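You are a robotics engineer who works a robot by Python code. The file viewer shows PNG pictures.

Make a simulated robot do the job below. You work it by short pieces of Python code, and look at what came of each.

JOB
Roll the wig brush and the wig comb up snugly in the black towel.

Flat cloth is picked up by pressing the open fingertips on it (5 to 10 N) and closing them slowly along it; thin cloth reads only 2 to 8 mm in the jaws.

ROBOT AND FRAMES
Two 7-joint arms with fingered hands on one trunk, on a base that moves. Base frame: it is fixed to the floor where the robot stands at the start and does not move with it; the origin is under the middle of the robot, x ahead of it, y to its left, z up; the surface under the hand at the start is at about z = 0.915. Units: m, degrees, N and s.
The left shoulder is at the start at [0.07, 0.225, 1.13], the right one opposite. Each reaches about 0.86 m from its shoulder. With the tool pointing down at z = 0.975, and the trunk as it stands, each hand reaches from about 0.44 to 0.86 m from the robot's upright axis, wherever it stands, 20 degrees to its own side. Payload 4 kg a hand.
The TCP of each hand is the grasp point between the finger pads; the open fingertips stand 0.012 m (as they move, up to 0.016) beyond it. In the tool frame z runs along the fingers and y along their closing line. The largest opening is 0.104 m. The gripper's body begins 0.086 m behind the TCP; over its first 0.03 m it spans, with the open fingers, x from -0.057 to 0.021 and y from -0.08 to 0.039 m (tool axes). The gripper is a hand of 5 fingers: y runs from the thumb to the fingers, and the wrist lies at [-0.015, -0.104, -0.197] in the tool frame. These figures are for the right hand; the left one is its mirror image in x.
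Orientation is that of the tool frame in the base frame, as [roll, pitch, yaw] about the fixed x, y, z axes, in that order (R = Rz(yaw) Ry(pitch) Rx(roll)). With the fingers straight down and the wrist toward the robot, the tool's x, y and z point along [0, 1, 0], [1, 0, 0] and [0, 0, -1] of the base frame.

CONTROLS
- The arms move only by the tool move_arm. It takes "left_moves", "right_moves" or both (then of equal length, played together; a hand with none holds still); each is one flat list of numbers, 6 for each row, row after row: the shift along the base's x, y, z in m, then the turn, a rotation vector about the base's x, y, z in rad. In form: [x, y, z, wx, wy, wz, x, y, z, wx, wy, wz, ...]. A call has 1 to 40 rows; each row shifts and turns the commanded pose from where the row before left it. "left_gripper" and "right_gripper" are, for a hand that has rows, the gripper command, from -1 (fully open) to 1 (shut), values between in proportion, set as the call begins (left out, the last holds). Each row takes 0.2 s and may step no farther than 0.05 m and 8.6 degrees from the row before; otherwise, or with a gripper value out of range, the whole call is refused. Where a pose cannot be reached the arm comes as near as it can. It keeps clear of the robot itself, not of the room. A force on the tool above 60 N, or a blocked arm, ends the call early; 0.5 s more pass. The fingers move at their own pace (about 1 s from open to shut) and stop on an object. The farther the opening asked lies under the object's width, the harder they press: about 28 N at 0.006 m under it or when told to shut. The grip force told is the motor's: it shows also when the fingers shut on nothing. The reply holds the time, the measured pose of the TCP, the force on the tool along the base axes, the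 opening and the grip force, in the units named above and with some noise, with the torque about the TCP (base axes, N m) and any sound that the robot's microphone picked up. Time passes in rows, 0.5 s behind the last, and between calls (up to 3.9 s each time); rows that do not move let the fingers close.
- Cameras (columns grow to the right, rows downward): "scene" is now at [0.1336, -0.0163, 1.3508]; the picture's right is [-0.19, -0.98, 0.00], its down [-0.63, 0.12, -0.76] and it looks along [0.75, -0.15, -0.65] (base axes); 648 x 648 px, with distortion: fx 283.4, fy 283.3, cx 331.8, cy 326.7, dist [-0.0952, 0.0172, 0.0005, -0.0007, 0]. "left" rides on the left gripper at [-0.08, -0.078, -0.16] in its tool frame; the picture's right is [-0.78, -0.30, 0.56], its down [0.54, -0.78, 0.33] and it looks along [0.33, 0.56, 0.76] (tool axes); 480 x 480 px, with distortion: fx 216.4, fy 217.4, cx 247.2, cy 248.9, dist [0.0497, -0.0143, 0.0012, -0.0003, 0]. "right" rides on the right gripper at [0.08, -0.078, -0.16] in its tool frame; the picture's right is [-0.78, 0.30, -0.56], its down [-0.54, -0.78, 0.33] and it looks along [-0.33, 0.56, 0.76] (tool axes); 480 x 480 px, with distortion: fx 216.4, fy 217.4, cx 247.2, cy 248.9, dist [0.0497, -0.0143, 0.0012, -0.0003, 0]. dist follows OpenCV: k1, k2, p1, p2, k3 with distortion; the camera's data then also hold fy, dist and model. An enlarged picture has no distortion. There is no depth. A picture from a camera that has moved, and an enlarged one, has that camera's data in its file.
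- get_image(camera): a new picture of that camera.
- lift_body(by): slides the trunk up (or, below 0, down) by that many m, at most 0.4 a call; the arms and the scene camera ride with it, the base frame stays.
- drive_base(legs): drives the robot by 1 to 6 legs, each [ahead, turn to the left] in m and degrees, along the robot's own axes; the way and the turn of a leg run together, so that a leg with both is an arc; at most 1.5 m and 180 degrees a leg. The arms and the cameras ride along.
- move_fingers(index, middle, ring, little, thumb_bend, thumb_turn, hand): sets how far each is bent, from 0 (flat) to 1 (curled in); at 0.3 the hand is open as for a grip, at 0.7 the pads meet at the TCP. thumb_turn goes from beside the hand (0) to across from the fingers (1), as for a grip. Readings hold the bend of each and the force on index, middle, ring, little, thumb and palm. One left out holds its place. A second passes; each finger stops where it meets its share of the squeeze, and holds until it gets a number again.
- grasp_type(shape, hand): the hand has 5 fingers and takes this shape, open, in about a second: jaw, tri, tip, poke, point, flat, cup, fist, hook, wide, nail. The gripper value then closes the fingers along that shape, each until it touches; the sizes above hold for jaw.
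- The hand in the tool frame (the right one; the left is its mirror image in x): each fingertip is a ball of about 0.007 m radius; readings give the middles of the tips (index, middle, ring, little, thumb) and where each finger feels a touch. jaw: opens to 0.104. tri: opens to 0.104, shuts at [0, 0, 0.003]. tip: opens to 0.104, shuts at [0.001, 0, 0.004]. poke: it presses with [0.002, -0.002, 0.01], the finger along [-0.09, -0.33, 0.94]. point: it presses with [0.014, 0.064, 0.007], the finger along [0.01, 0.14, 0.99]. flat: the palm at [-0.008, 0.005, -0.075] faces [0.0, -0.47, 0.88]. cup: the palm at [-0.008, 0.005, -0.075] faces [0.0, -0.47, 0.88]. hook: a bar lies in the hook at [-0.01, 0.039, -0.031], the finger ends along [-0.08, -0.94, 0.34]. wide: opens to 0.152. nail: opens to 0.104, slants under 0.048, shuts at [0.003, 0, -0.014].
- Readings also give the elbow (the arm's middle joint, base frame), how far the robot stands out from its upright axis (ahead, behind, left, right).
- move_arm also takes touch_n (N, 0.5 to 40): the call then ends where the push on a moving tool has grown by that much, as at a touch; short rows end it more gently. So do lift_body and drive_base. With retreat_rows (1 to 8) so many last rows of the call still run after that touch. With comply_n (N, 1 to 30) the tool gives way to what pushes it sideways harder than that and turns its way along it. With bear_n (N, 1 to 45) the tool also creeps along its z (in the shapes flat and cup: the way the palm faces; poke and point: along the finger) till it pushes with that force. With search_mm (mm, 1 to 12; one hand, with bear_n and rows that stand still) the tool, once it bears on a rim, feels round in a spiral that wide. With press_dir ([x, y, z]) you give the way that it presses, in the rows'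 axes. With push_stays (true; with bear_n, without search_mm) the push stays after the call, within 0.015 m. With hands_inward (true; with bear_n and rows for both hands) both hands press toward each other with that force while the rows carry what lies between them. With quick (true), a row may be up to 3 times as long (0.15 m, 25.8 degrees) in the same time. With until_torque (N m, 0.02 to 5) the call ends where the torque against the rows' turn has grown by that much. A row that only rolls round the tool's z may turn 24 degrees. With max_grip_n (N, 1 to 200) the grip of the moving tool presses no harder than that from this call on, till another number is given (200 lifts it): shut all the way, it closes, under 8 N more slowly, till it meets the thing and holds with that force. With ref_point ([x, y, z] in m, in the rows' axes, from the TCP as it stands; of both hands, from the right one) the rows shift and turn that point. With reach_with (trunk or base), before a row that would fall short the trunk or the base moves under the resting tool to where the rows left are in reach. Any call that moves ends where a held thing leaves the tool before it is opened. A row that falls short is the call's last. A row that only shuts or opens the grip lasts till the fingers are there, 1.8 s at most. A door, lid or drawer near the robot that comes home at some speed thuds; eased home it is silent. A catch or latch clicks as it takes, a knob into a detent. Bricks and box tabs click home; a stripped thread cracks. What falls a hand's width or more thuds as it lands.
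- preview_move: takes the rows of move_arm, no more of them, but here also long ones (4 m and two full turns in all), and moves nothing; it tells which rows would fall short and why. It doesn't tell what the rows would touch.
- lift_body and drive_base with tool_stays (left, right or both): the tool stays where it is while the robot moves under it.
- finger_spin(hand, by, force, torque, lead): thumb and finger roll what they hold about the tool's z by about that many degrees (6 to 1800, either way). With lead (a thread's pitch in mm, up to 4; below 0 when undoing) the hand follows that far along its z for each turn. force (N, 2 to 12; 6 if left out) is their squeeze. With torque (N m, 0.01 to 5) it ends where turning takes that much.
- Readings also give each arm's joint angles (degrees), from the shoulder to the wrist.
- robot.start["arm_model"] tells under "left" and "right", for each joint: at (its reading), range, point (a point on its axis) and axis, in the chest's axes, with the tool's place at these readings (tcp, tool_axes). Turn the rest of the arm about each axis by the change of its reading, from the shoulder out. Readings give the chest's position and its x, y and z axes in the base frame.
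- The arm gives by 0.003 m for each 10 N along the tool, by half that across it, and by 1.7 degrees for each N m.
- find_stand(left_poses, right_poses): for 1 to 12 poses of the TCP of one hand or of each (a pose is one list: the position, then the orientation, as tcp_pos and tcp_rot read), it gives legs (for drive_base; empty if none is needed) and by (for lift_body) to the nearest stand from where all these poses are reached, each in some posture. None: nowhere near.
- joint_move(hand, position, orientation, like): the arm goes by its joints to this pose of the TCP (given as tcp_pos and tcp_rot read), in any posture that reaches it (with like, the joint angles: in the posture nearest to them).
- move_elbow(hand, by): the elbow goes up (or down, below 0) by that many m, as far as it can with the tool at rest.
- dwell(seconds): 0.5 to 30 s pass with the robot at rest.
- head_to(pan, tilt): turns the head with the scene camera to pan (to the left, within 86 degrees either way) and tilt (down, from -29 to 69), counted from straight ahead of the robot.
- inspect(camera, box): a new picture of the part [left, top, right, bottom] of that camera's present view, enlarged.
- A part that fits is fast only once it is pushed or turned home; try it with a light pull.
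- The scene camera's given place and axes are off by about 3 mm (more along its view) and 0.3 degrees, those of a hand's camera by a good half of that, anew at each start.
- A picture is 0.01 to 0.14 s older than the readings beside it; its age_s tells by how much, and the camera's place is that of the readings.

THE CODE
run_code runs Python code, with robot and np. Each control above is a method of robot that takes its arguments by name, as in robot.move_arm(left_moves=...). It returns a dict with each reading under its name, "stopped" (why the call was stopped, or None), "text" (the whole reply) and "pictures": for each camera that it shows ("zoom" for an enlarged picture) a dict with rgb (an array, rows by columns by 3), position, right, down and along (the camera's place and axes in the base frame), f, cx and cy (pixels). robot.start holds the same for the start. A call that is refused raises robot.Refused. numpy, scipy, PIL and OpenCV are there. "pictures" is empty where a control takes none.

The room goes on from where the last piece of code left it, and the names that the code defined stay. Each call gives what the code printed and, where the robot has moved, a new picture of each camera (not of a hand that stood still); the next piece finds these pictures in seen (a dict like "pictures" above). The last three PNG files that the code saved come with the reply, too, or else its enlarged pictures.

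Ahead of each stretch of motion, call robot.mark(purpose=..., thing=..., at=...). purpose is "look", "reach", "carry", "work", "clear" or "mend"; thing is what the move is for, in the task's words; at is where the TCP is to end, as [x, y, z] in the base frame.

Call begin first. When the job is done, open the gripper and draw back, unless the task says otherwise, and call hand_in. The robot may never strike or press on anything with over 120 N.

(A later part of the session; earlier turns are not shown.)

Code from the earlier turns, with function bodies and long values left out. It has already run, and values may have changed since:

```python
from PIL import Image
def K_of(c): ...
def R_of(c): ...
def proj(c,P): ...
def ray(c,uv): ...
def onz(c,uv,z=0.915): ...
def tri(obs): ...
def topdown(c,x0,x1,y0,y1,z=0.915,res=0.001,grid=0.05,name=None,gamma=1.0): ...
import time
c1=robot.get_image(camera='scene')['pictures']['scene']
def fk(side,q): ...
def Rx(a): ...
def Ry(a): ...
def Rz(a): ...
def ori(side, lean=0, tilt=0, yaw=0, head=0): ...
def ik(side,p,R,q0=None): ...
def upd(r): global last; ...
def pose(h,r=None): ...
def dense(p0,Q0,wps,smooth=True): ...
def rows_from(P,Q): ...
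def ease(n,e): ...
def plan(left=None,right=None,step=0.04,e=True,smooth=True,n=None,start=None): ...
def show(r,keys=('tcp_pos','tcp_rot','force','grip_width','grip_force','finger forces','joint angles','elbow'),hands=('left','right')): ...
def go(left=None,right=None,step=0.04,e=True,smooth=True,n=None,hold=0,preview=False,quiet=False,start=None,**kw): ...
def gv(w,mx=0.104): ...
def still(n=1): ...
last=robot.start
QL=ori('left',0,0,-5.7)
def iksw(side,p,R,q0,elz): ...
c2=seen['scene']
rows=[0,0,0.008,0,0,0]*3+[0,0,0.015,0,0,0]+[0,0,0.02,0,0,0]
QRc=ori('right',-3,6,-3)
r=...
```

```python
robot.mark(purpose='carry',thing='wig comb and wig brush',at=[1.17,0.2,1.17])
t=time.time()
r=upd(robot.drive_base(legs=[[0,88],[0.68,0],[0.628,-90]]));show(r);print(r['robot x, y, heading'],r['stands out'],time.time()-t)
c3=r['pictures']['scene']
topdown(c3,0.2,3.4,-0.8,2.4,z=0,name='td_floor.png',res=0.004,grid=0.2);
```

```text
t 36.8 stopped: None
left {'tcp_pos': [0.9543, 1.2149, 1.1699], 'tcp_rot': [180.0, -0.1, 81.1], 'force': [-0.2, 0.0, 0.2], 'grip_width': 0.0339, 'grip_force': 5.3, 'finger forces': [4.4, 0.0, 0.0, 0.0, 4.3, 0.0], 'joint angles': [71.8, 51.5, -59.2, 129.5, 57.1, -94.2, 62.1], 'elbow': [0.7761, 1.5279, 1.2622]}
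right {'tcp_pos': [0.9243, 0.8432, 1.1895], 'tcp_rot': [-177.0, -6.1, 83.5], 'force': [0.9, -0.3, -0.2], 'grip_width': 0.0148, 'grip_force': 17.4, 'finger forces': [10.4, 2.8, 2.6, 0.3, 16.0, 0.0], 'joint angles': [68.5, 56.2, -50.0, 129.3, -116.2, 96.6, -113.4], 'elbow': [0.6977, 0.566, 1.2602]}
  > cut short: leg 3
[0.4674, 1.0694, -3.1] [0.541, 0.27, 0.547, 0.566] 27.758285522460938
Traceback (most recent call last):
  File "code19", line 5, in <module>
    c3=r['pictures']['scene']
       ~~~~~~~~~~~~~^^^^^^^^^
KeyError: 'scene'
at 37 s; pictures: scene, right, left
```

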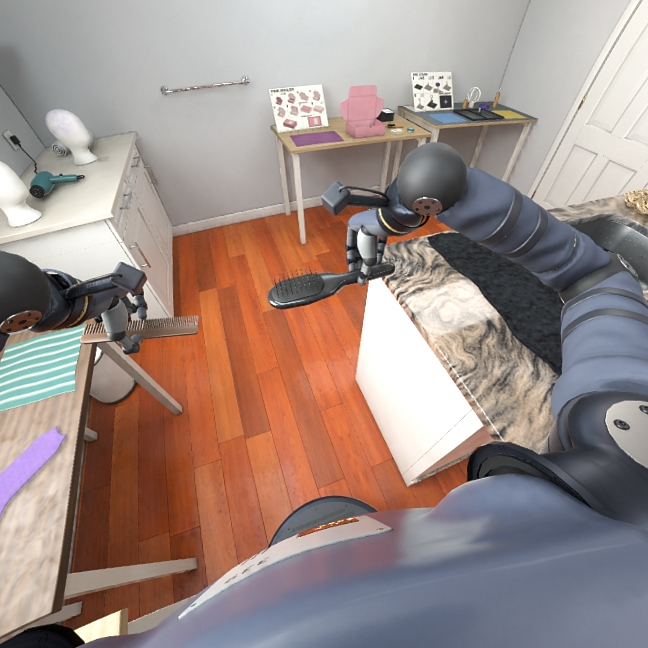

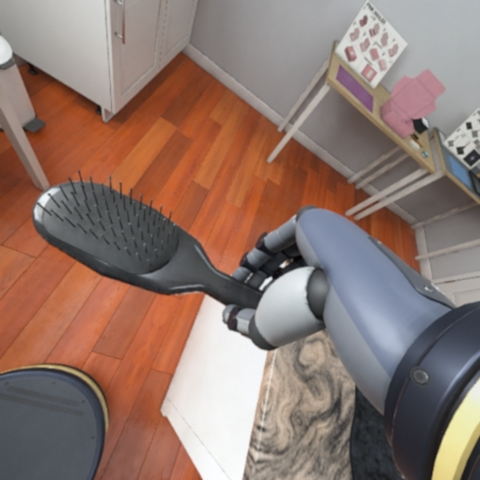

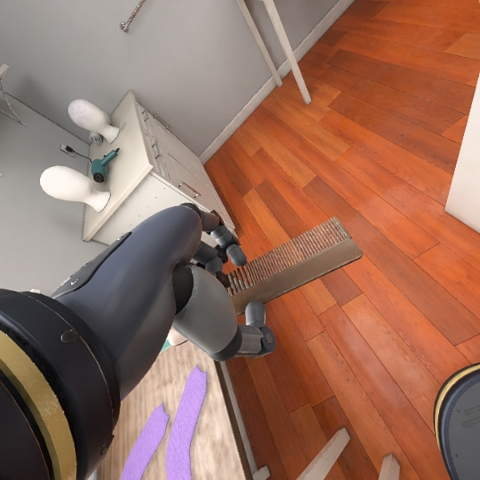

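```python
print(r['text'])
c3=seen['scene']
topdown(c3,0.2,3.4,-0.8,2.4,z=0,name='td_floor.png',res=0.004,grid=0.2);
topdown(c3,0.4,1.8,0.0,1.0,z=0.915,name='td2.png',res=0.002,grid=0.1);
```

```text
time_s: 36.8
left_tcp_pos: [0.9543, 1.2149, 1.1699]
left_tcp_rot: [180.0, -0.1, 81.1]
left_force: [-0.2, 0.0, 0.2]
left_wrist_torque: [-0.01, 0.01, 0.02]
left_grip_width: 0.0339
left_grip_force: 5.3
left_shape: nail
left_bend: [0.7, 1.0, 1.0, 1.0, 0.47, 1.0]
left_finger forces: [4.4, 0.0, 0.0, 0.0, 4.3, 0.0]
left_fingertips: [[-0.0026, 0.0236, -0.0131], [0.0085, -0.0028, -0.0571], [0.0258, -0.0055, -0.0642], [0.0358, -0.0061, -0.0694], [-0.0022, -0.0255, -0.0152]]
left_touch: [[0.0015, 0.0205, -0.008], -, -, -, [0.0018, -0.0201, -0.0068]]
left_joint angles: [71.8, 51.5, -59.2, 129.5, 57.1, -94.2, 62.1]
left_elbow: [0.7761, 1.5279, 1.2622]
right_tcp_pos: [0.9243, 0.8432, 1.1895]
right_tcp_rot: [-177.0, -6.1, 83.5]
right_force: [0.9, -0.3, -0.2]
right_wrist_torque: [-0.03, 0.0, 0.0]
right_grip_width: 0.0148
right_grip_force: 17.4
right_shape: jaw
right_bend: [0.66, 0.65, 0.66, 0.7, 0.59, 1.0]
right_finger forces: [10.4, 2.8, 2.6, 0.3, 16.0, 0.0]
right_fingertips: [[0.0059, 0.0117, 0.0032], [-0.0113, 0.0143, 0.0043], [-0.0281, 0.0136, 0.0], [-0.0417, 0.0092, -0.0132], [-0.0008, -0.0218, 0.0033]]
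right_touch: [[0.0053, 0.0085, 0.0031], [-0.012, 0.0088, 0.0054], [-0.0276, 0.0095, 0.0007], [-0.0429, 0.005, -0.0092], [-0.001, -0.0167, 0.0038]]
right_joint angles: [68.5, 56.2, -50.0, 129.3, -116.2, 96.6, -113.4]
right_elbow: [0.6977, 0.566, 1.2602]
trunk travel left (down, up): [-0.815, 0.125]
robot x, y, heading: [0.4674, 1.0694, -3.1]
stands out: [0.541, 0.27, 0.547, 0.566]
chest position: [0.4679, 1.0709, 1.3197]
chest axes: [[0.9984, -0.0558, 0.0], [0.0558, 0.9984, 0.0], [0.0, 0.0, 1.0]]
head pan, tilt: [-20.1, 51.9]
cut short: leg 3
at 37 s; pictures: td_floor.png, td2.png
```

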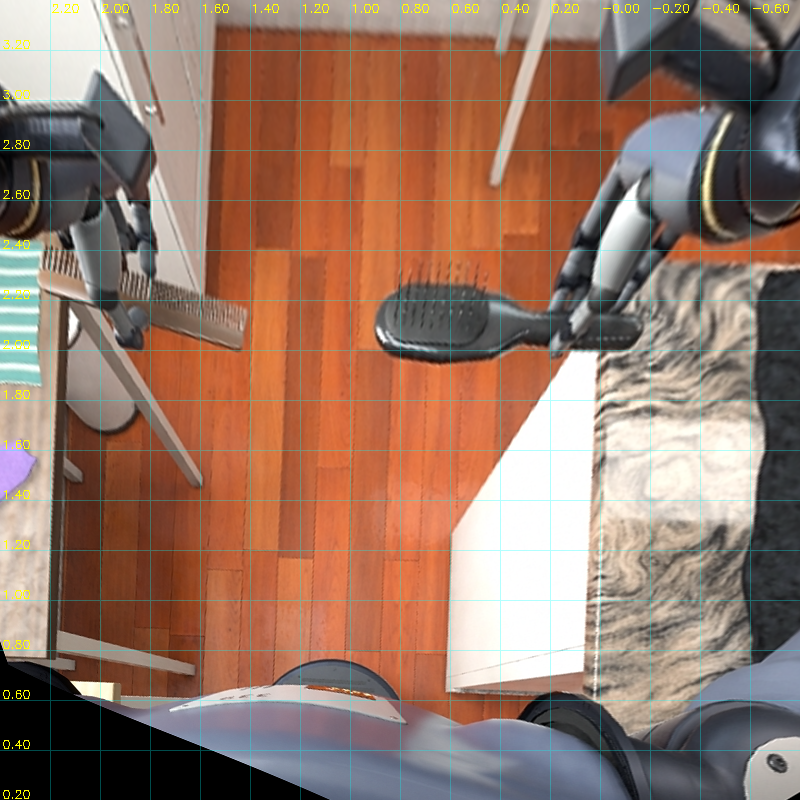

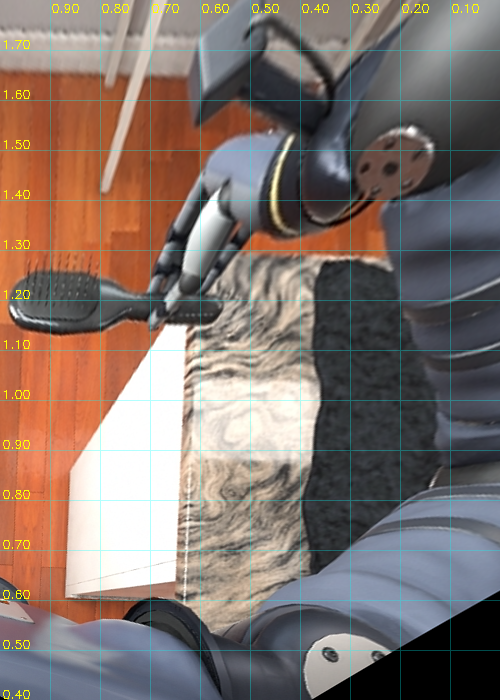

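```python
robot.mark(purpose='carry',thing='wig comb and wig brush',at=[1.17,0.2,1.17])
r=upd(robot.drive_base(legs=[[1.0,0],[0.621,-89],[0.2,0]]));show(r);print(r['robot x, y, heading'])
c4=robot.get_image(camera='scene')['pictures']['scene']
topdown(c4,0.8,2.6,-1.0,1.0,z=0,name='td_floor.png',res=0.003,grid=0.1);
topdown(c4,0.5,1.6,-0.6,0.8,z=0.915,name='td2.png',res=0.002,grid=0.1);
```

```text
t 47.4 stopped: None
left {'tcp_pos': [1.976, -0.08, 1.1697], 'tcp_rot': [-180.0, -0.1, -7.7], 'force': [0.2, -0.2, -0.1], 'grip_width': 0.0334, 'grip_force': 5.0, 'finger forces': [4.4, 0.0, 0.1, 0.0, 4.2, 0.0], 'joint angles': [71.8, 51.5, -59.1, 129.6, 57.1, -94.3, 62.1], 'elbow': [2.2834, 0.1045, 1.2646]}
right {'tcp_pos': [1.6044, -0.0596, 1.1899], 'tcp_rot': [-176.9, -6.1, -5.2], 'force': [0.7, -0.3, -0.9], 'grip_width': 0.0148, 'grip_force': 18.0, 'finger forces': [10.8, 2.3, 0.8, 2.3, 16.0, 0.0], 'joint angles': [68.5, 56.3, -50.0, 129.3, -116.2, 96.6, -113.4], 'elbow': [1.3197, 0.1594, 1.2587]}
  > cut short: leg 2
[1.8199, 0.404, -91.8]
at 47 s; pictures: scene, right, left, td_floor.png, td2.png
```

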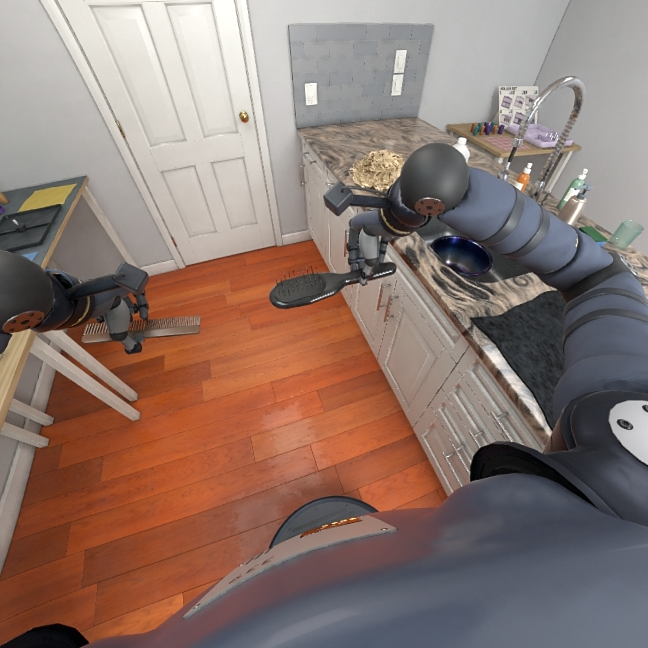

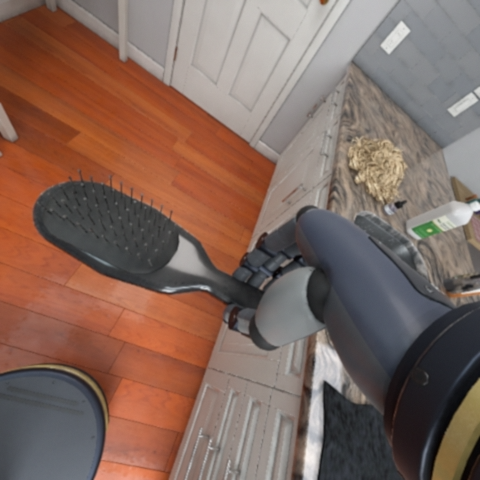

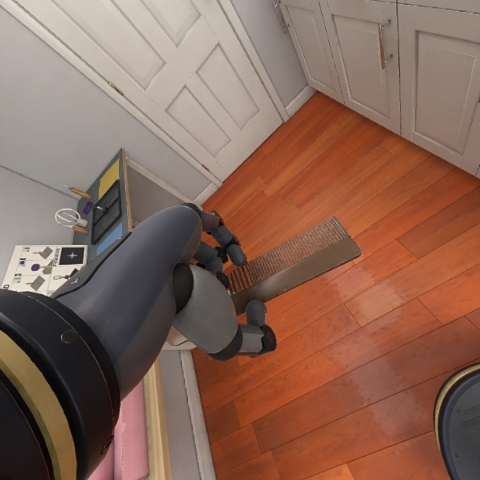

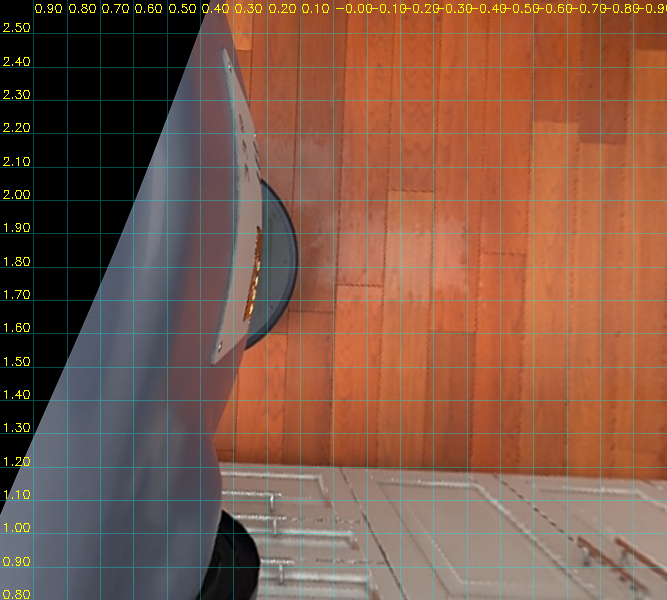

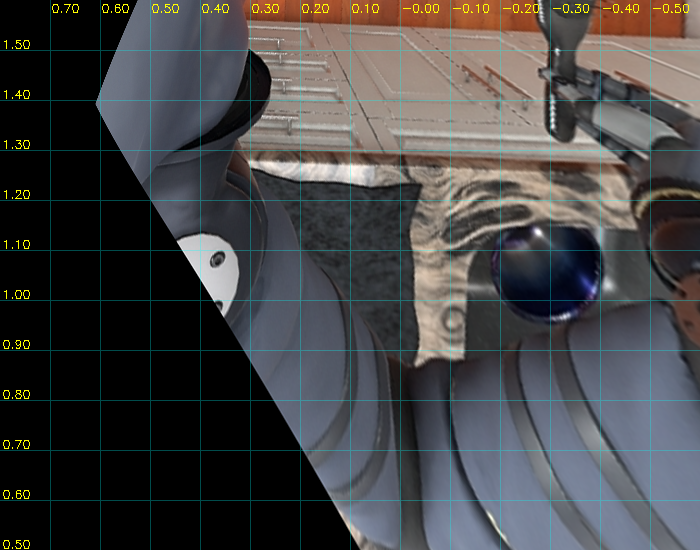

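```python
robot.mark(purpose='carry',thing='wig comb and wig brush',at=[1.13,0.2,1.17])
r=upd(robot.drive_base(legs=[[0.025,0],[0.335,-90.2]]));show(r);print(r['robot x, y, heading'])
r=upd(robot.head_to(pan=0,tilt=55))
c5=robot.get_image(camera='scene')['pictures']['scene']
```

```text
t 51.7 stopped: stopped in leg 2: the held thing left the tool; the commanded pose is now the measured one
left {'tcp_pos': [1.4152, -0.1952, 1.1682], 'tcp_rot': [-179.9, -0.2, -62.2], 'force': [-0.8, 0.0, -0.5], 'grip_width': 0.0, 'grip_force': 1.5, 'finger forces': [0.1, 0.1, 0.1, 0.1, 0.1, 0.1], 'joint angles': [71.8, 51.0, -59.3, 129.4, 56.8, -94.4, 62.3], 'elbow': [1.7488, -0.3415, 1.2622]}
right {'tcp_pos': [1.2188, 0.1201, 1.1872], 'tcp_rot': [-176.8, -6.1, -59.9], 'force': [0.3, 0.1, -1.2], 'grip_width': 0.0145, 'grip_force': 17.6, 'finger forces': [11.1, 2.0, 0.7, 1.5, 15.0, 0.1], 'joint angles': [68.3, 56.7, -49.9, 129.5, -116.1, 96.4, -113.5], 'elbow': [1.2415, 0.4756, 1.263]}
  > heard: thud, thud
  > stopped in leg 2: the held thing left the tool; the commanded pose is now the measured one
[1.7252, 0.2092, -146.3]
at 53 s; pictures: scene, right, left
```

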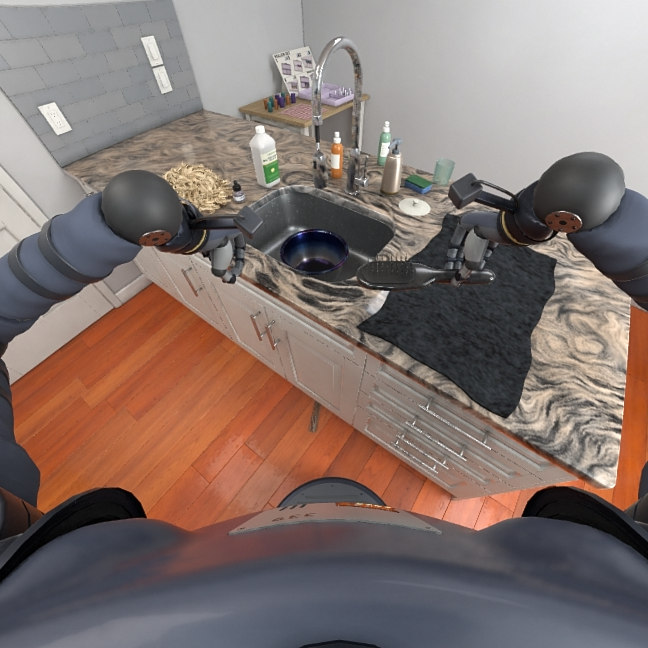

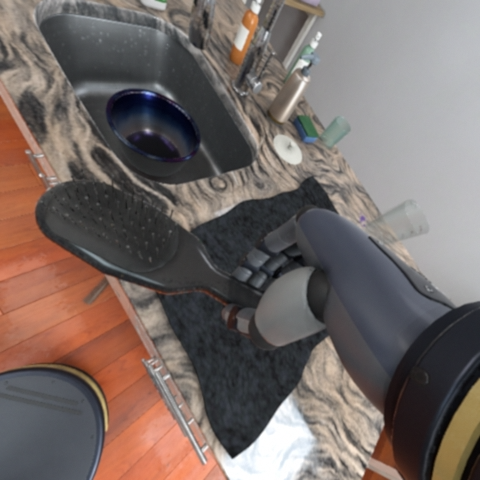

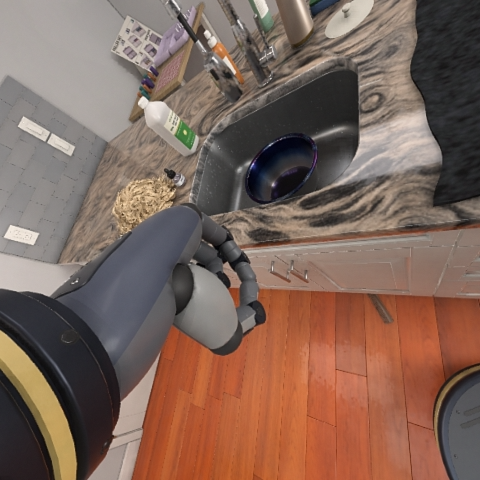

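```python
c5=seen['scene'];cl=seen['left'];cr=seen['right']
z5=robot.inspect(camera='scene',box=[262,365,370,473])['pictures']['zoom']
z5l=robot.inspect(camera='left',box=[330,255,430,355])['pictures']['zoom']
Image.fromarray(z5['rgb']).save('a.png');Image.fromarray(z5l['rgb']).save('b.png')
topdown(z5,1.1,1.55,-0.3,0.2,z=0.003,name='td2.png',res=0.0007,grid=0.05,gamma=0.8);
```

```text
at 53 s; pictures: a.png, b.png, td2.png
```

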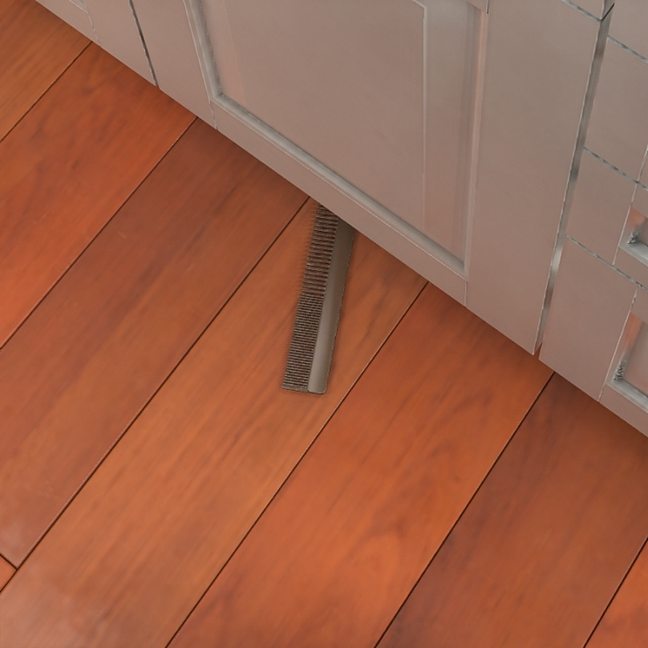

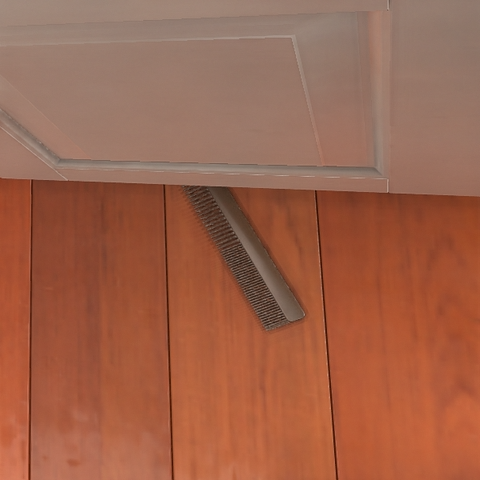

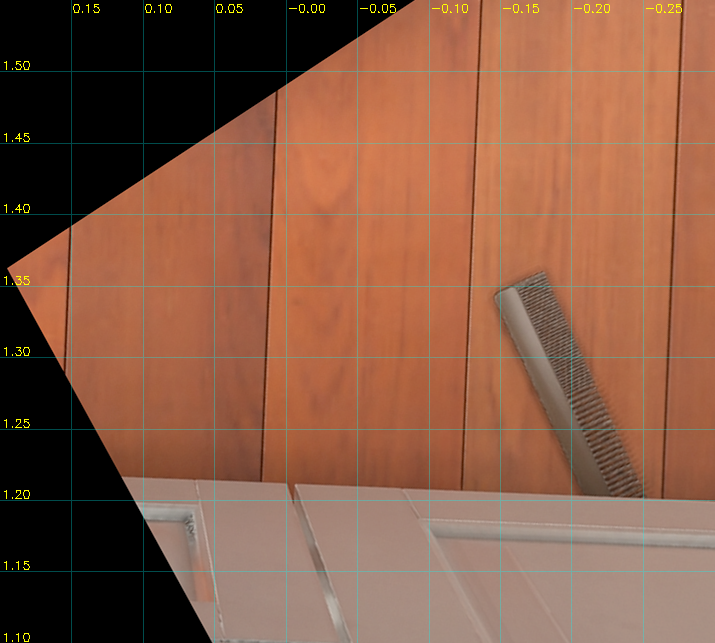

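```python
z6=robot.inspect(camera='scene',box=[345,195,505,355])['pictures']['zoom']
z6r=robot.inspect(camera='right',box=[20,130,280,390])['pictures']['zoom']
def gam(c,g=0.6): return (255*(c['rgb']/255.)**g).astype(np.uint8)
Image.fromarray(gam(z6)).save('a.png');Image.fromarray(gam(z6r)).save('b.png')
topdown(c5,0.55,1.35,-0.2,0.6,z=0.918,name='td2.png',res=0.001,grid=0.05,gamma=0.7);
```

```text
at 53 s; pictures: a.png, b.png, td2.png
```

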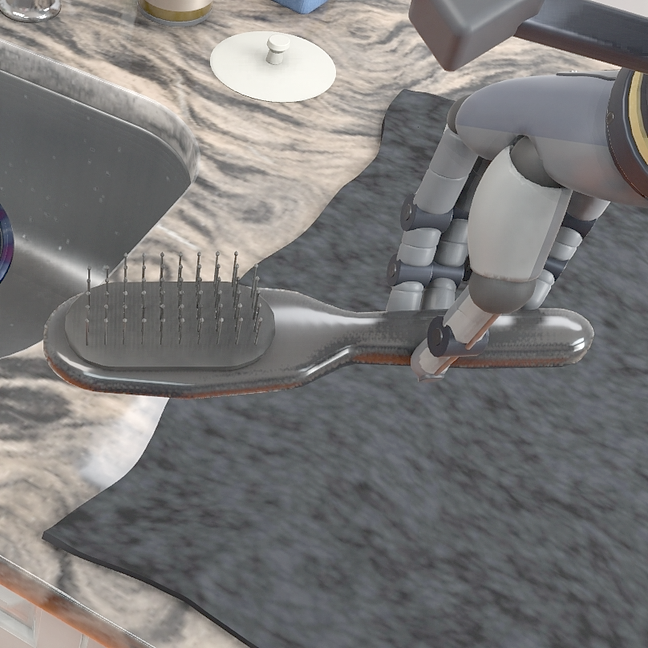

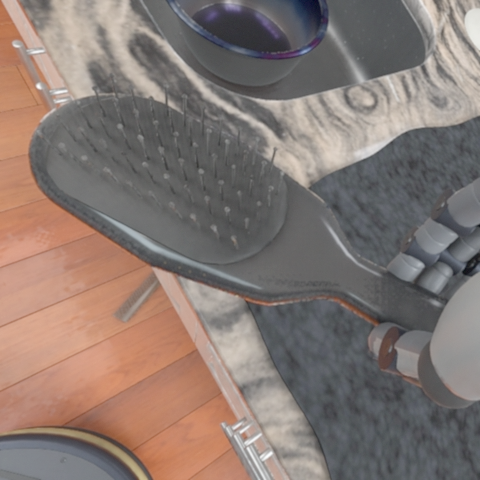

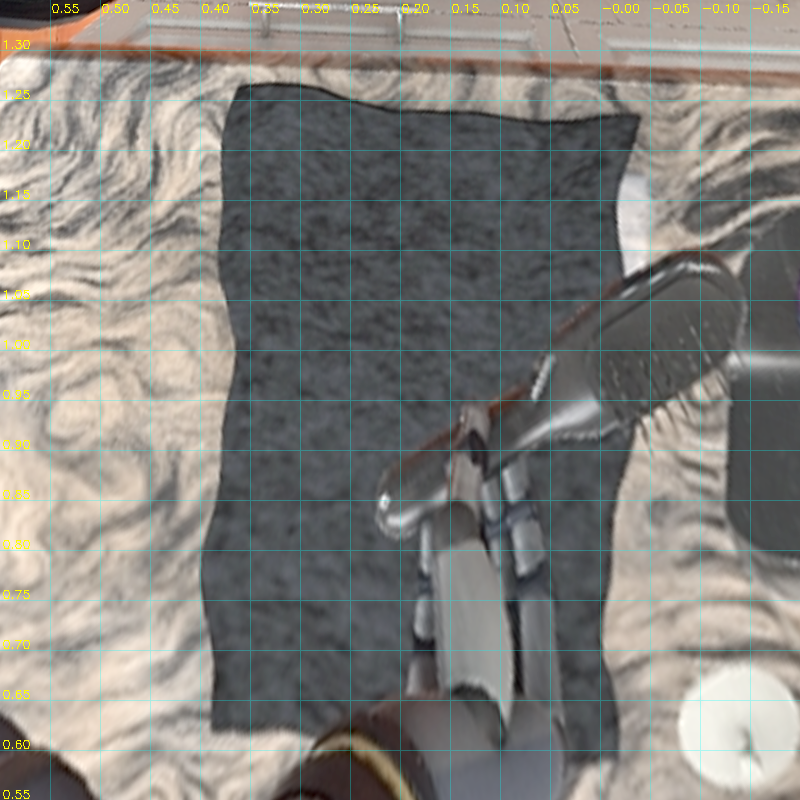

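```python
p,Q=pose('right')
pts={}
for nm,a,b in [('tip',(45,340),(33,146)),('pin near last',(255,322),(233,239)),('pin near first',(88,320),(63,147)),('neck near',(352,352),(335,297)),('pin far last',(256,266),(276,150)),('pin far first',(89,268),(96,91))]:
    P,e=tri([(z6,a),(z6r,b)]);pts[nm]=P;print(nm,P,np.round(e[0],4),'tool',Q.T@(P-p))
print(p,Q)
```

```text
tip [ 1.315 -0.01   1.182] 0.0027 tool [ 0.159 -0.014  0.024]
pin near last [1.28  0.064 1.207] 0.0011 tool [ 0.08  -0.023 -0.01 ]
pin near first [1.308 0.004 1.197] 0.0011 tool [ 0.144 -0.016  0.007]
neck near [1.253 0.102 1.187] 0.0011 tool [ 0.032 -0.017  0.005]
pin far last [1.253 0.047 1.214] 0.0063 tool [ 0.081  0.009 -0.018]
pin far first [ 1.292 -0.006  1.209] 0.0011 tool [ 0.146  0.003 -0.006]
[1.222 0.12  1.188] [[ 0.5   -0.86   0.102]
 [-0.859 -0.507 -0.065]
 [ 0.108 -0.055 -0.993]]
at 53 s; pictures: none, as the robot has not moved
```

```python
QB=ori('right',-3,9,0,175.2)
print(QB@np.array([0.987,-0.055,0.15]))
robot.mark(purpose='carry',thing='wig brush',at=[1.057,0.22,0.934])
w=[((1.08,0.205,1.03),QB),((1.057,0.22,0.95),QB)]
go(right=w,preview=True)
r=go(right=w,step=0.035)
r=go(right=[((1.057,0.22,0.930),QB)],step=0.004,e=False,touch_n=2)
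```

```text
[-0.029 -0.999  0.009]
9 rows every row is in reach
right fingertips at the last pose, as now bent (base frame): [[1.046, 0.215, 0.947], [1.046, 0.232, 0.944], [1.047, 0.248, 0.946], [1.054, 0.265, 0.957], [1.081, 0.217, 0.949]]
t 56.0 stopped: None
right {'tcp_pos': [1.0571, 0.2159, 0.9536], 'tcp_rot': [-176.9, -9.1, -95.6], 'force': [-0.4, 0.2, -0.3], 'grip_width': 0.0142, 'grip_force': 18.4, 'finger forces': [10.7, 1.8, 0.5, 2.4, 15.0, 0.0], 'joint angles': [41.7, 62.9, -58.6, 101.8, -145.4, 66.6, -94.2], 'elbow': [1.2874, 0.5301, 1.2037]}
  > right joints allow a turn about the tool's z of: [300.0, -50.0]
t 57.9 stopped: stopped in row 6 (right hand): the force on the tool changed by as much as was asked; the commanded pose now lies on the row's line, as far along as the tool got
right {'tcp_pos': [1.0562, 0.2223, 0.9353], 'tcp_rot': [-176.9, -9.0, -95.1], 'force': [-0.4, 0.0, 0.5], 'grip_width': 0.0114, 'grip_force': 18.2, 'finger forces': [12.2, 4.8, 1.1, 1.5, 19.1, 0.0], 'joint angles': [40.1, 62.9, -59.2, 100.1, -146.5, 63.5, -94.2], 'elbow': [1.2896, 0.5303, 1.1995]}
  > right joints allow a turn about the tool's z of: [330.0, -40.0]
  > stopped in row 6 (right hand): the force on the tool changed by as much as was asked; the commanded pose now lies on the row's line, as far along as the tool got
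at 58 s; pictures: scene, right
```

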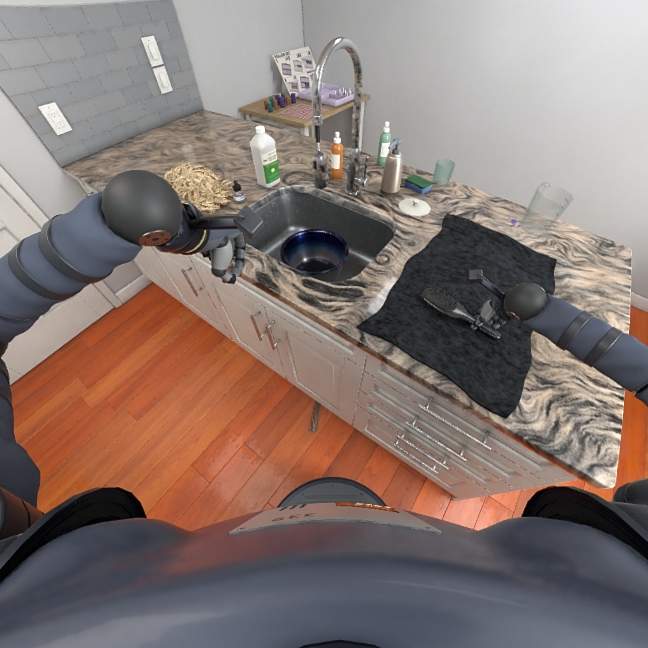

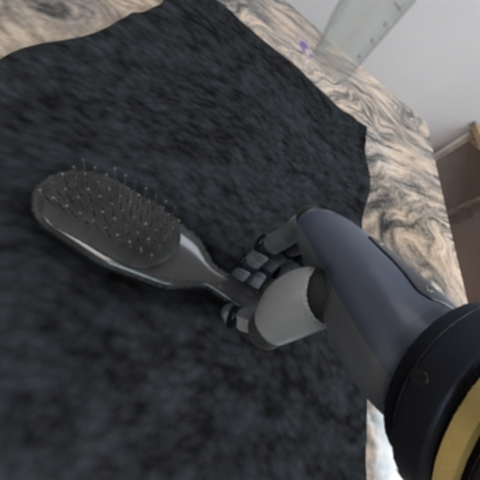

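```python
def base(): 
    b=last['robot x, y, heading'];return np.array([b[0],b[1],0.]),b[2]
def loc(x,y,z):
    b,h=base();return b+Rz(h)@np.array([x,y,z])
robot.mark(purpose='clear',thing='wig brush',at=[float(v) for v in loc(0.42,-0.18,1.12)])
r=upd(robot.move_arm(right_moves=still(2),right_gripper=gv(0.045)))
b,h=base()
r=go(right=[((1.06,0.222,1.0),QB),(loc(0.42,-0.18,1.12),ori('right',0,6,0,h))],left=[(loc(0.42,0.25,1.10),ori('left',0,0,-30,h))],left_gripper=gv(0.048))
robot.mark(purpose='mend',thing='wig comb',at=[1.316,-0.179,0.0])
r=upd(robot.drive_base(legs=[[0,-35.7],[-0.125,0]]));show(r);print(r['robot x, y, heading'],r['stands out'])
```

```text
t 62.2 stopped: None
left {'tcp_pos': [1.5151, -0.2326, 1.098], 'tcp_rot': [-179.8, -0.2, -86.2], 'force': [0.0, 1.0, -0.6], 'grip_width': 0.0473, 'grip_force': 0.1, 'finger forces': [0.0, 0.0, 0.1, 0.0, 0.0, 0.0], 'joint angles': [54.9, 81.4, -58.3, 135.4, 68.2, -57.8, 27.4], 'elbow': [1.9189, -0.3239, 1.2907]}
right {'tcp_pos': [1.2753, 0.1251, 1.1166], 'tcp_rot': [179.7, -6.1, -56.4], 'force': [0.8, -0.5, 0.3], 'grip_width': 0.0439, 'grip_force': 0.1, 'finger forces': [0.0, 0.0, 0.0, 0.0, 0.1, 0.0], 'joint angles': [56.3, 59.9, -55.3, 142.3, -131.0, 89.8, -106.5], 'elbow': [1.2596, 0.5021, 1.2314]}
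  > left joints allow a turn about the tool's z of: [210.0, -120.0]
  > right joints allow a turn about the tool's z of: [300.0, -50.0]
t 65.8 stopped: None
left {'tcp_pos': [1.4225, -0.0306, 1.0984], 'tcp_rot': [-179.8, -0.1, -122.1], 'force': [-0.7, -0.1, 0.9], 'grip_width': 0.0473, 'grip_force': 0.1, 'finger forces': [0.1, 0.0, 0.0, 0.0, 0.0, 0.1], 'joint angles': [54.8, 81.3, -58.3, 135.5, 68.1, -57.8, 27.5], 'elbow': [1.6963, -0.3414, 1.2905]}
right {'tcp_pos': [1.4382, 0.3991, 1.1161], 'tcp_rot': [179.8, -6.0, -92.2], 'force': [-0.7, -0.1, 0.1], 'grip_width': 0.0439, 'grip_force': 0.1, 'finger forces': [0.0, 0.0, 0.1, 0.1, 0.0, 0.0], 'joint angles': [56.3, 59.8, -55.4, 142.2, -131.1, 89.8, -106.5], 'elbow': [1.6444, 0.7112, 1.2281]}
[1.8513, 0.2047, 177.8] [0.486, 0.27, 0.619, 0.574]
at 66 s; pictures: scene, right, left
```

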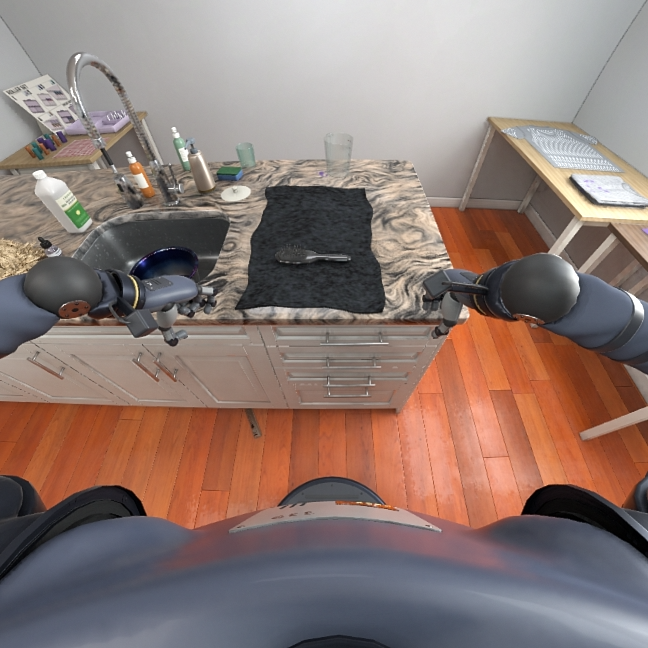

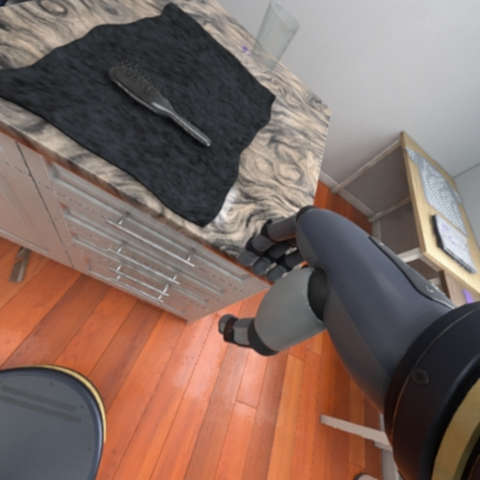

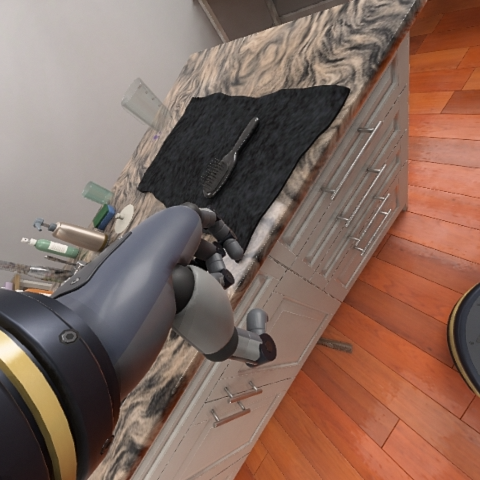

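```python
c6=seen['scene']
robot.mark(purpose='mend',thing='wig comb',at=[1.316,-0.179,0.0])
r=upd(robot.lift_body(by=-0.4));print(r['stopped'],r['time_s'])
r=upd(robot.lift_body(by=-0.4));show(r);print(r['chest position'],r['trunk travel left (down, up)'])
c7=robot.get_image(camera='scene')['pictures']['scene']
c7l=robot.get_image(camera='left')['pictures']['left']
topdown(c7,1.1,1.5,-0.35,0.05,z=0.004,name='td1.png',res=0.0006,grid=0.05,gamma=0.8);
topdown(c7l,1.1,1.5,-0.35,0.05,z=0.004,name='td2.png',res=0.0006,grid=0.05,gamma=0.8);
```

```text
None 71.6
t 77.4 stopped: None
left {'tcp_pos': [1.423, -0.0305, 0.2976], 'tcp_rot': [-179.8, -0.1, -122.1], 'force': [-0.3, -0.2, -0.5], 'grip_width': 0.0473, 'grip_force': 0.1, 'finger forces': [0.0, 0.0, 0.0, 0.0, 0.1, 0.0], 'joint angles': [55.0, 81.4, -58.4, 135.5, 68.2, -57.9, 27.6], 'elbow': [1.6987, -0.3413, 0.4938]}
right {'tcp_pos': [1.4374, 0.3986, 0.3165], 'tcp_rot': [179.8, -6.1, -92.2], 'force': [0.1, 0.4, -0.3], 'grip_width': 0.0439, 'grip_force': 0.0, 'finger forces': [0.0, 0.0, 0.0, 0.0, 0.1, 0.0], 'joint angles': [56.3, 59.7, -55.3, 142.2, -131.0, 89.9, -106.5], 'elbow': [1.6441, 0.7118, 0.4312]}
[1.8514, 0.2, 0.5204] [-0.015, 0.925]
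at 77 s; pictures: scene, right, left, td1.png, td2.png
```

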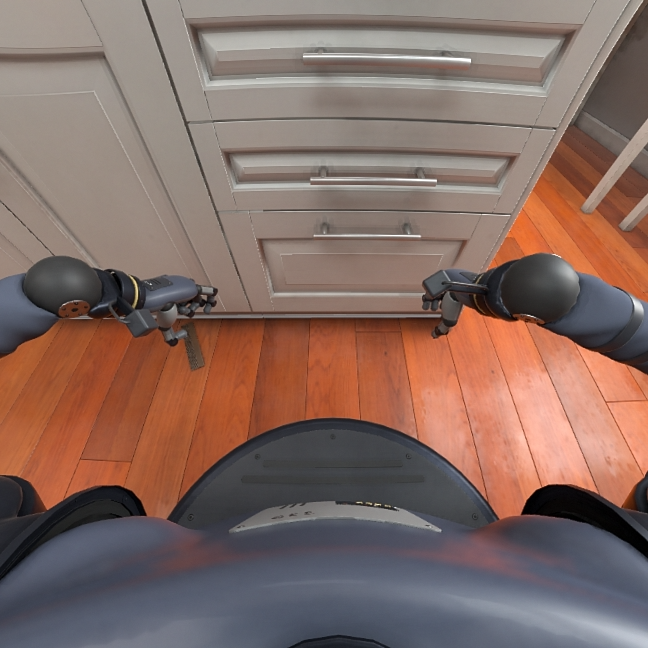

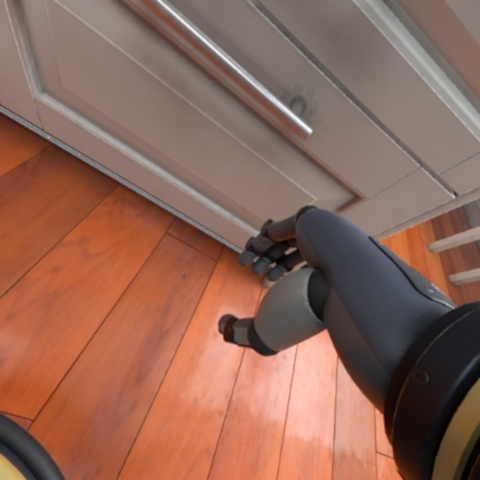

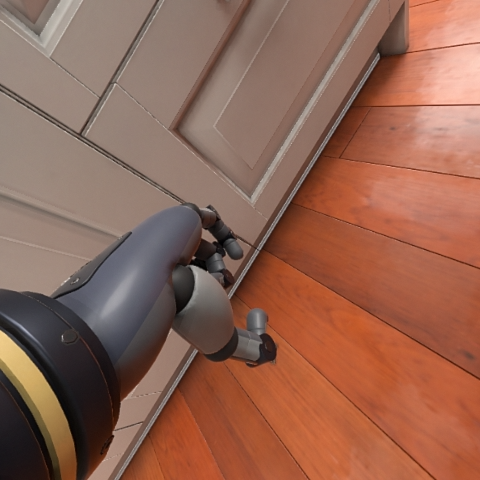

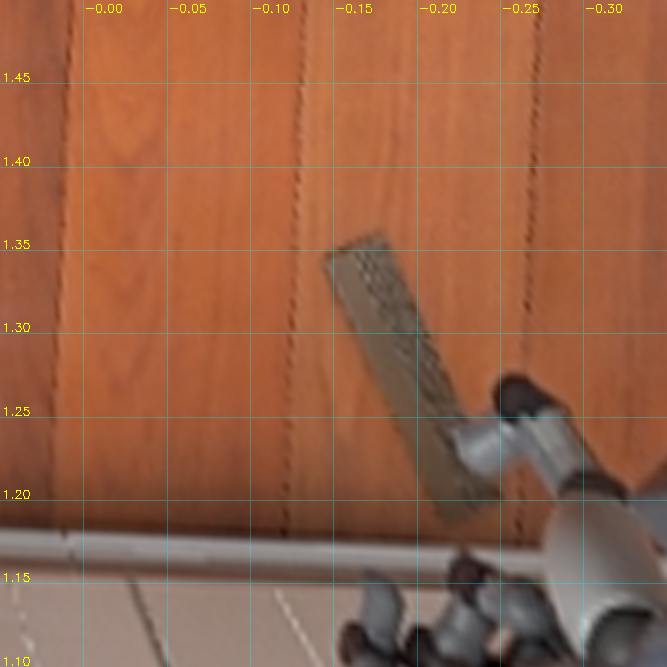

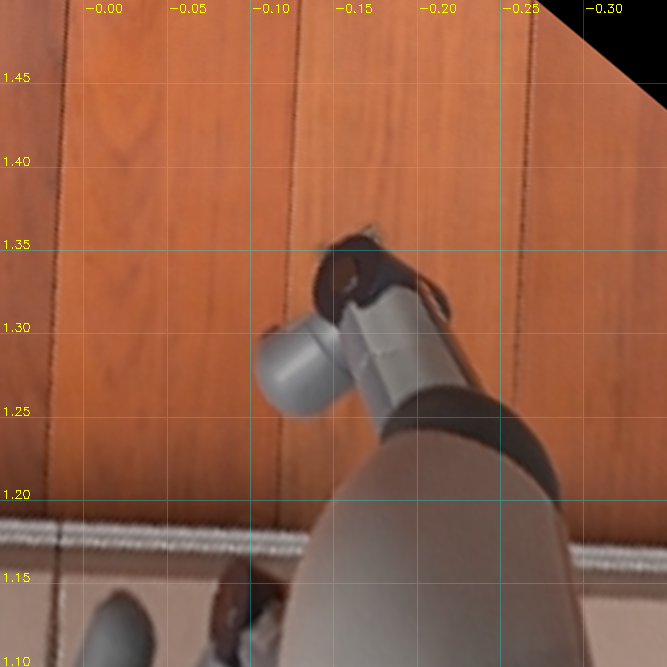

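```python
print(tri([(c7,(252,313)),(c7l,(251,247))]))
print(tri([(c7,(186,123)),(c7l,(83,134))]))
print(tri([(c7,(218,212)),(c7l,(175,197))]))
print(tri([(z5,(536,355)),(c7,(252,313))]))
print(tri([(z5,(466,277)),(z5l,(381,171))]))
A=np.array([1.3505,-0.162,0]);B=np.array([1.193,-0.235,0]);u=(B-A)/np.linalg.norm(B-A);psi=np.degrees(np.arctan2(u[1],u[0]))+360-90;print(psi)
QF=ori('left',0,0,0,psi)
G=A+u*0.032;print(G)
for t in [(0.058,0.04,-0.06),(0.058,-0.08,-0.12),(0.015,-0.104,-0.197)]: print(G+QF@np.array(t))
go(left=[(G+[0.03,0,0.12],QF),(G+[0,0,0.04],QF),(G+[0,0,-0.005],QF)],preview=True);
```

```text
(array([1.244, 0.008, 0.11 ]), [0.000341086651448035, 0.0003410866514485512])
(array([ 1.162, -0.004,  0.476]), [0.07446938032346287, 0.07446938032346291])
(array([1.219, 0.003, 0.348]), [0.04955267688007837, 0.04955267688007831])
(array([1.236, 0.005, 0.099]), [0.00020620535835147945, 0.00020620535835154345])
(array([ 1.234, -0.066,  0.182]), [0.002039033710756058, 0.002039033710756197])
114.86734854316083
[ 1.321 -0.175  0.   ]
[ 1.252 -0.164  0.06 ]
[ 1.302 -0.272  0.12 ]
[ 1.352 -0.276  0.197]
11 rows every row is in reach
left fingertips at the last pose, as now bent (base frame): [[1.309, -0.147, 0.01], [1.316, -0.183, 0.042], [1.302, -0.193, 0.05], [1.292, -0.198, 0.057], [1.336, -0.204, 0.009]]
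at 77 s; pictures: scene
```

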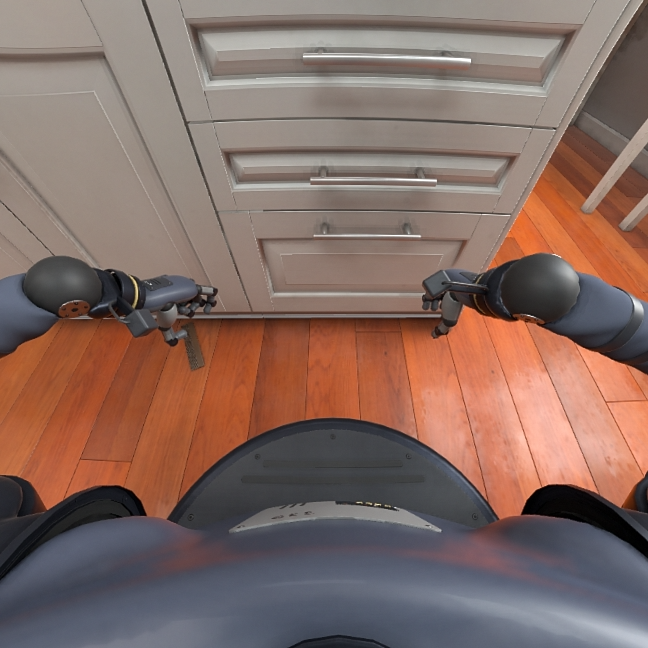

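```python
robot.mark(purpose='mend',thing='wig comb',at=[1.321,-0.175,-0.005])
r=go(left=[(G+[0.03,0,0.12],QF),(G+[0,0,0.03],QF)],left_gripper=gv(0.05))
c=r['pictures']['left']
topdown(c,1.17,1.40,-0.28,-0.10,z=0.004,name='td2.png',res=0.0003,grid=0.01,gamma=0.8);
```

```text
t 79.9 stopped: None
left {'tcp_pos': [1.3216, -0.1742, 0.033], 'tcp_rot': [179.7, 0.3, -154.8], 'force': [-0.4, 0.6, -0.8], 'grip_width': 0.0501, 'grip_force': 0.2, 'finger forces': [0.1, 0.0, 0.0, 0.0, 0.0, 0.0], 'joint angles': [39.9, 56.2, -63.4, 60.8, 117.3, -51.3, -84.5], 'elbow': [1.6266, -0.2803, 0.3766]}
  > left joints allow a turn about the tool's z of: [60.0, -30.0]
Traceback (most recent call last):
  File "code30", line 4, in <module>
    c=r['pictures']['left']
      ~~~~~~~~~~~~~^^^^^^^^
KeyError: 'left'
at 80 s; pictures: scene, left
```

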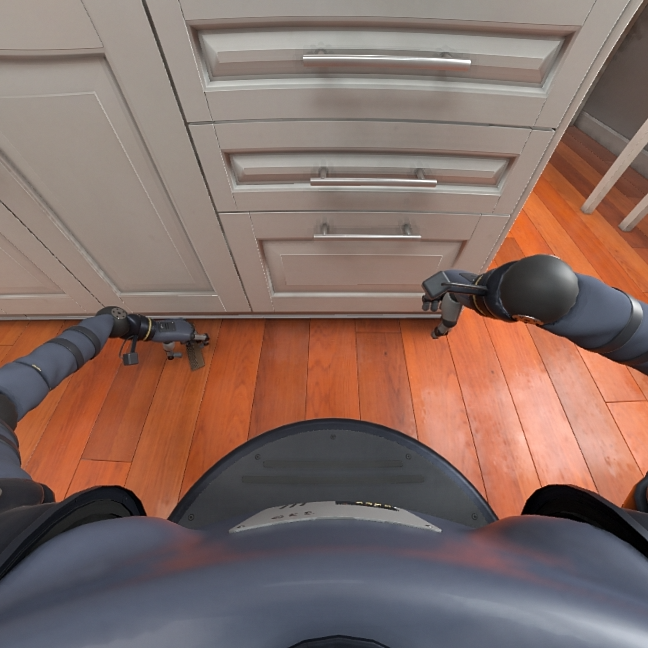

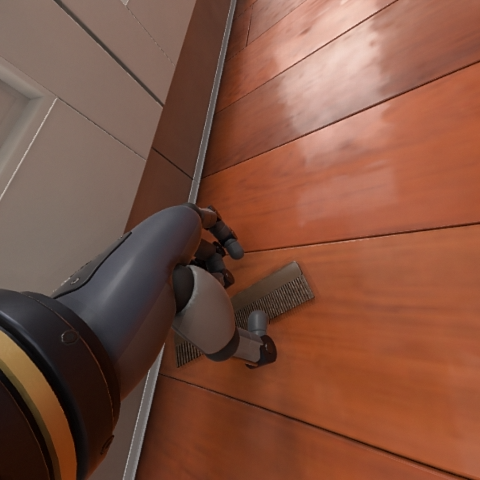

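```python
c=seen['left']
topdown(c,1.17,1.40,-0.28,-0.10,z=0.004,name='td2.png',res=0.0003,grid=0.01,gamma=0.8);
for uv in [(295,261),(314,297),(177,367),(233,298)]: print(onz(c,uv,0.004))
```

```text
[ 1.351 -0.143  0.004]
[ 1.367 -0.178  0.004]
[ 1.209 -0.248  0.004]
[ 1.279 -0.176  0.004]
at 80 s; pictures: td2.png
```

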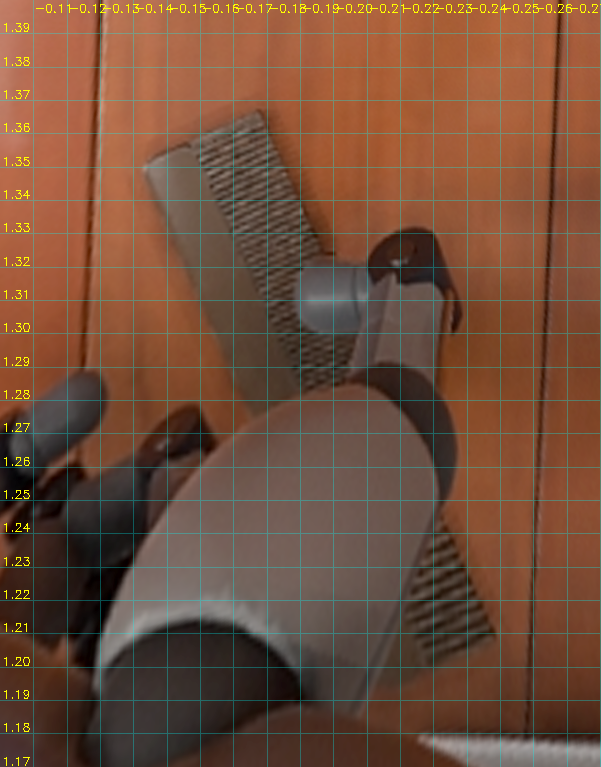

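```python
u=np.array([-0.914,-0.405,0]);G=np.array([1.3225,-0.1767,0]);QF=ori('left',0,0,0,114)
robot.mark(purpose='mend',thing='wig comb',at=[1.3225,-0.1767,-0.005])
r=go(left=[(G+[0,0,0.004],QF)],step=0.02,e=False,quiet=True)
r=go(left=[(G+[0,0,-0.012],QF)],step=0.003,e=False,touch_n=2)
r=upd(robot.move_arm(left_moves=still(2),left_gripper=1,max_grip_n=4,bear_n=2));show(r,hands=('left',));print(r['left_touch'])
p,Q=pose('left')
if r['left_grip_width']>0.028:
    r=go(left=[(p-u*0.052+[0,0,0.001],QF)],step=0.014)
```

```text
t 82.2 stopped: stopped in row 5 (left hand): the force on the tool changed by as much as was asked; the commanded pose now lies on the row's line, as far along as the tool got
left {'tcp_pos': [1.3239, -0.1777, -0.0048], 'tcp_rot': [-179.9, 0.0, -156.2], 'force': [0.5, -0.2, 1.9], 'grip_width': 0.0497, 'grip_force': 0.0, 'finger forces': [0.7, 0.0, 0.0, 0.1, 0.3, 0.0], 'joint angles': [38.0, 50.8, -61.7, 52.0, 117.7, -52.6, -91.6], 'elbow': [1.6187, -0.2587, 0.3508]}
  > left joints allow a turn about the tool's z of: [30.0, -30.0]
  > stopped in row 5 (left hand): the force on the tool changed by as much as was asked; the commanded pose now lies on the row's line, as far along as the tool got
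t 84.1 stopped: None
left {'tcp_pos': [1.3215, -0.1784, -0.0042], 'tcp_rot': [179.9, -0.4, -156.2], 'force': [0.6, -0.2, 0.5], 'grip_width': 0.034, 'grip_force': 3.9, 'finger forces': [5.1, 0.0, 0.0, 0.0, 5.1, 0.0], 'joint angles': [37.7, 50.8, -61.3, 52.0, 117.8, -52.3, -92.1], 'elbow': [1.619, -0.2559, 0.3512]}
  > left joints allow a turn about the tool's z of: [30.0, -30.0]
[[0.0009, 0.0189, -0.0078], None, None, None, [0.0018, -0.0217, -0.0071]]
t 85.5 stopped: None
left {'tcp_pos': [1.3694, -0.1569, -0.0025], 'tcp_rot': [-179.7, -0.1, -156.2], 'force': [1.0, -0.4, -0.4], 'grip_width': 0.0336, 'grip_force': 3.7, 'finger forces': [4.9, 0.1, 0.0, 0.0, 4.7, 0.0], 'joint angles': [31.1, 58.4, -61.9, 68.9, 115.9, -44.2, -84.7], 'elbow': [1.6557, -0.2889, 0.3644]}
  > left joints allow a turn about the tool's z of: [110.0, -20.0]
at 85 s; pictures: scene, left
```

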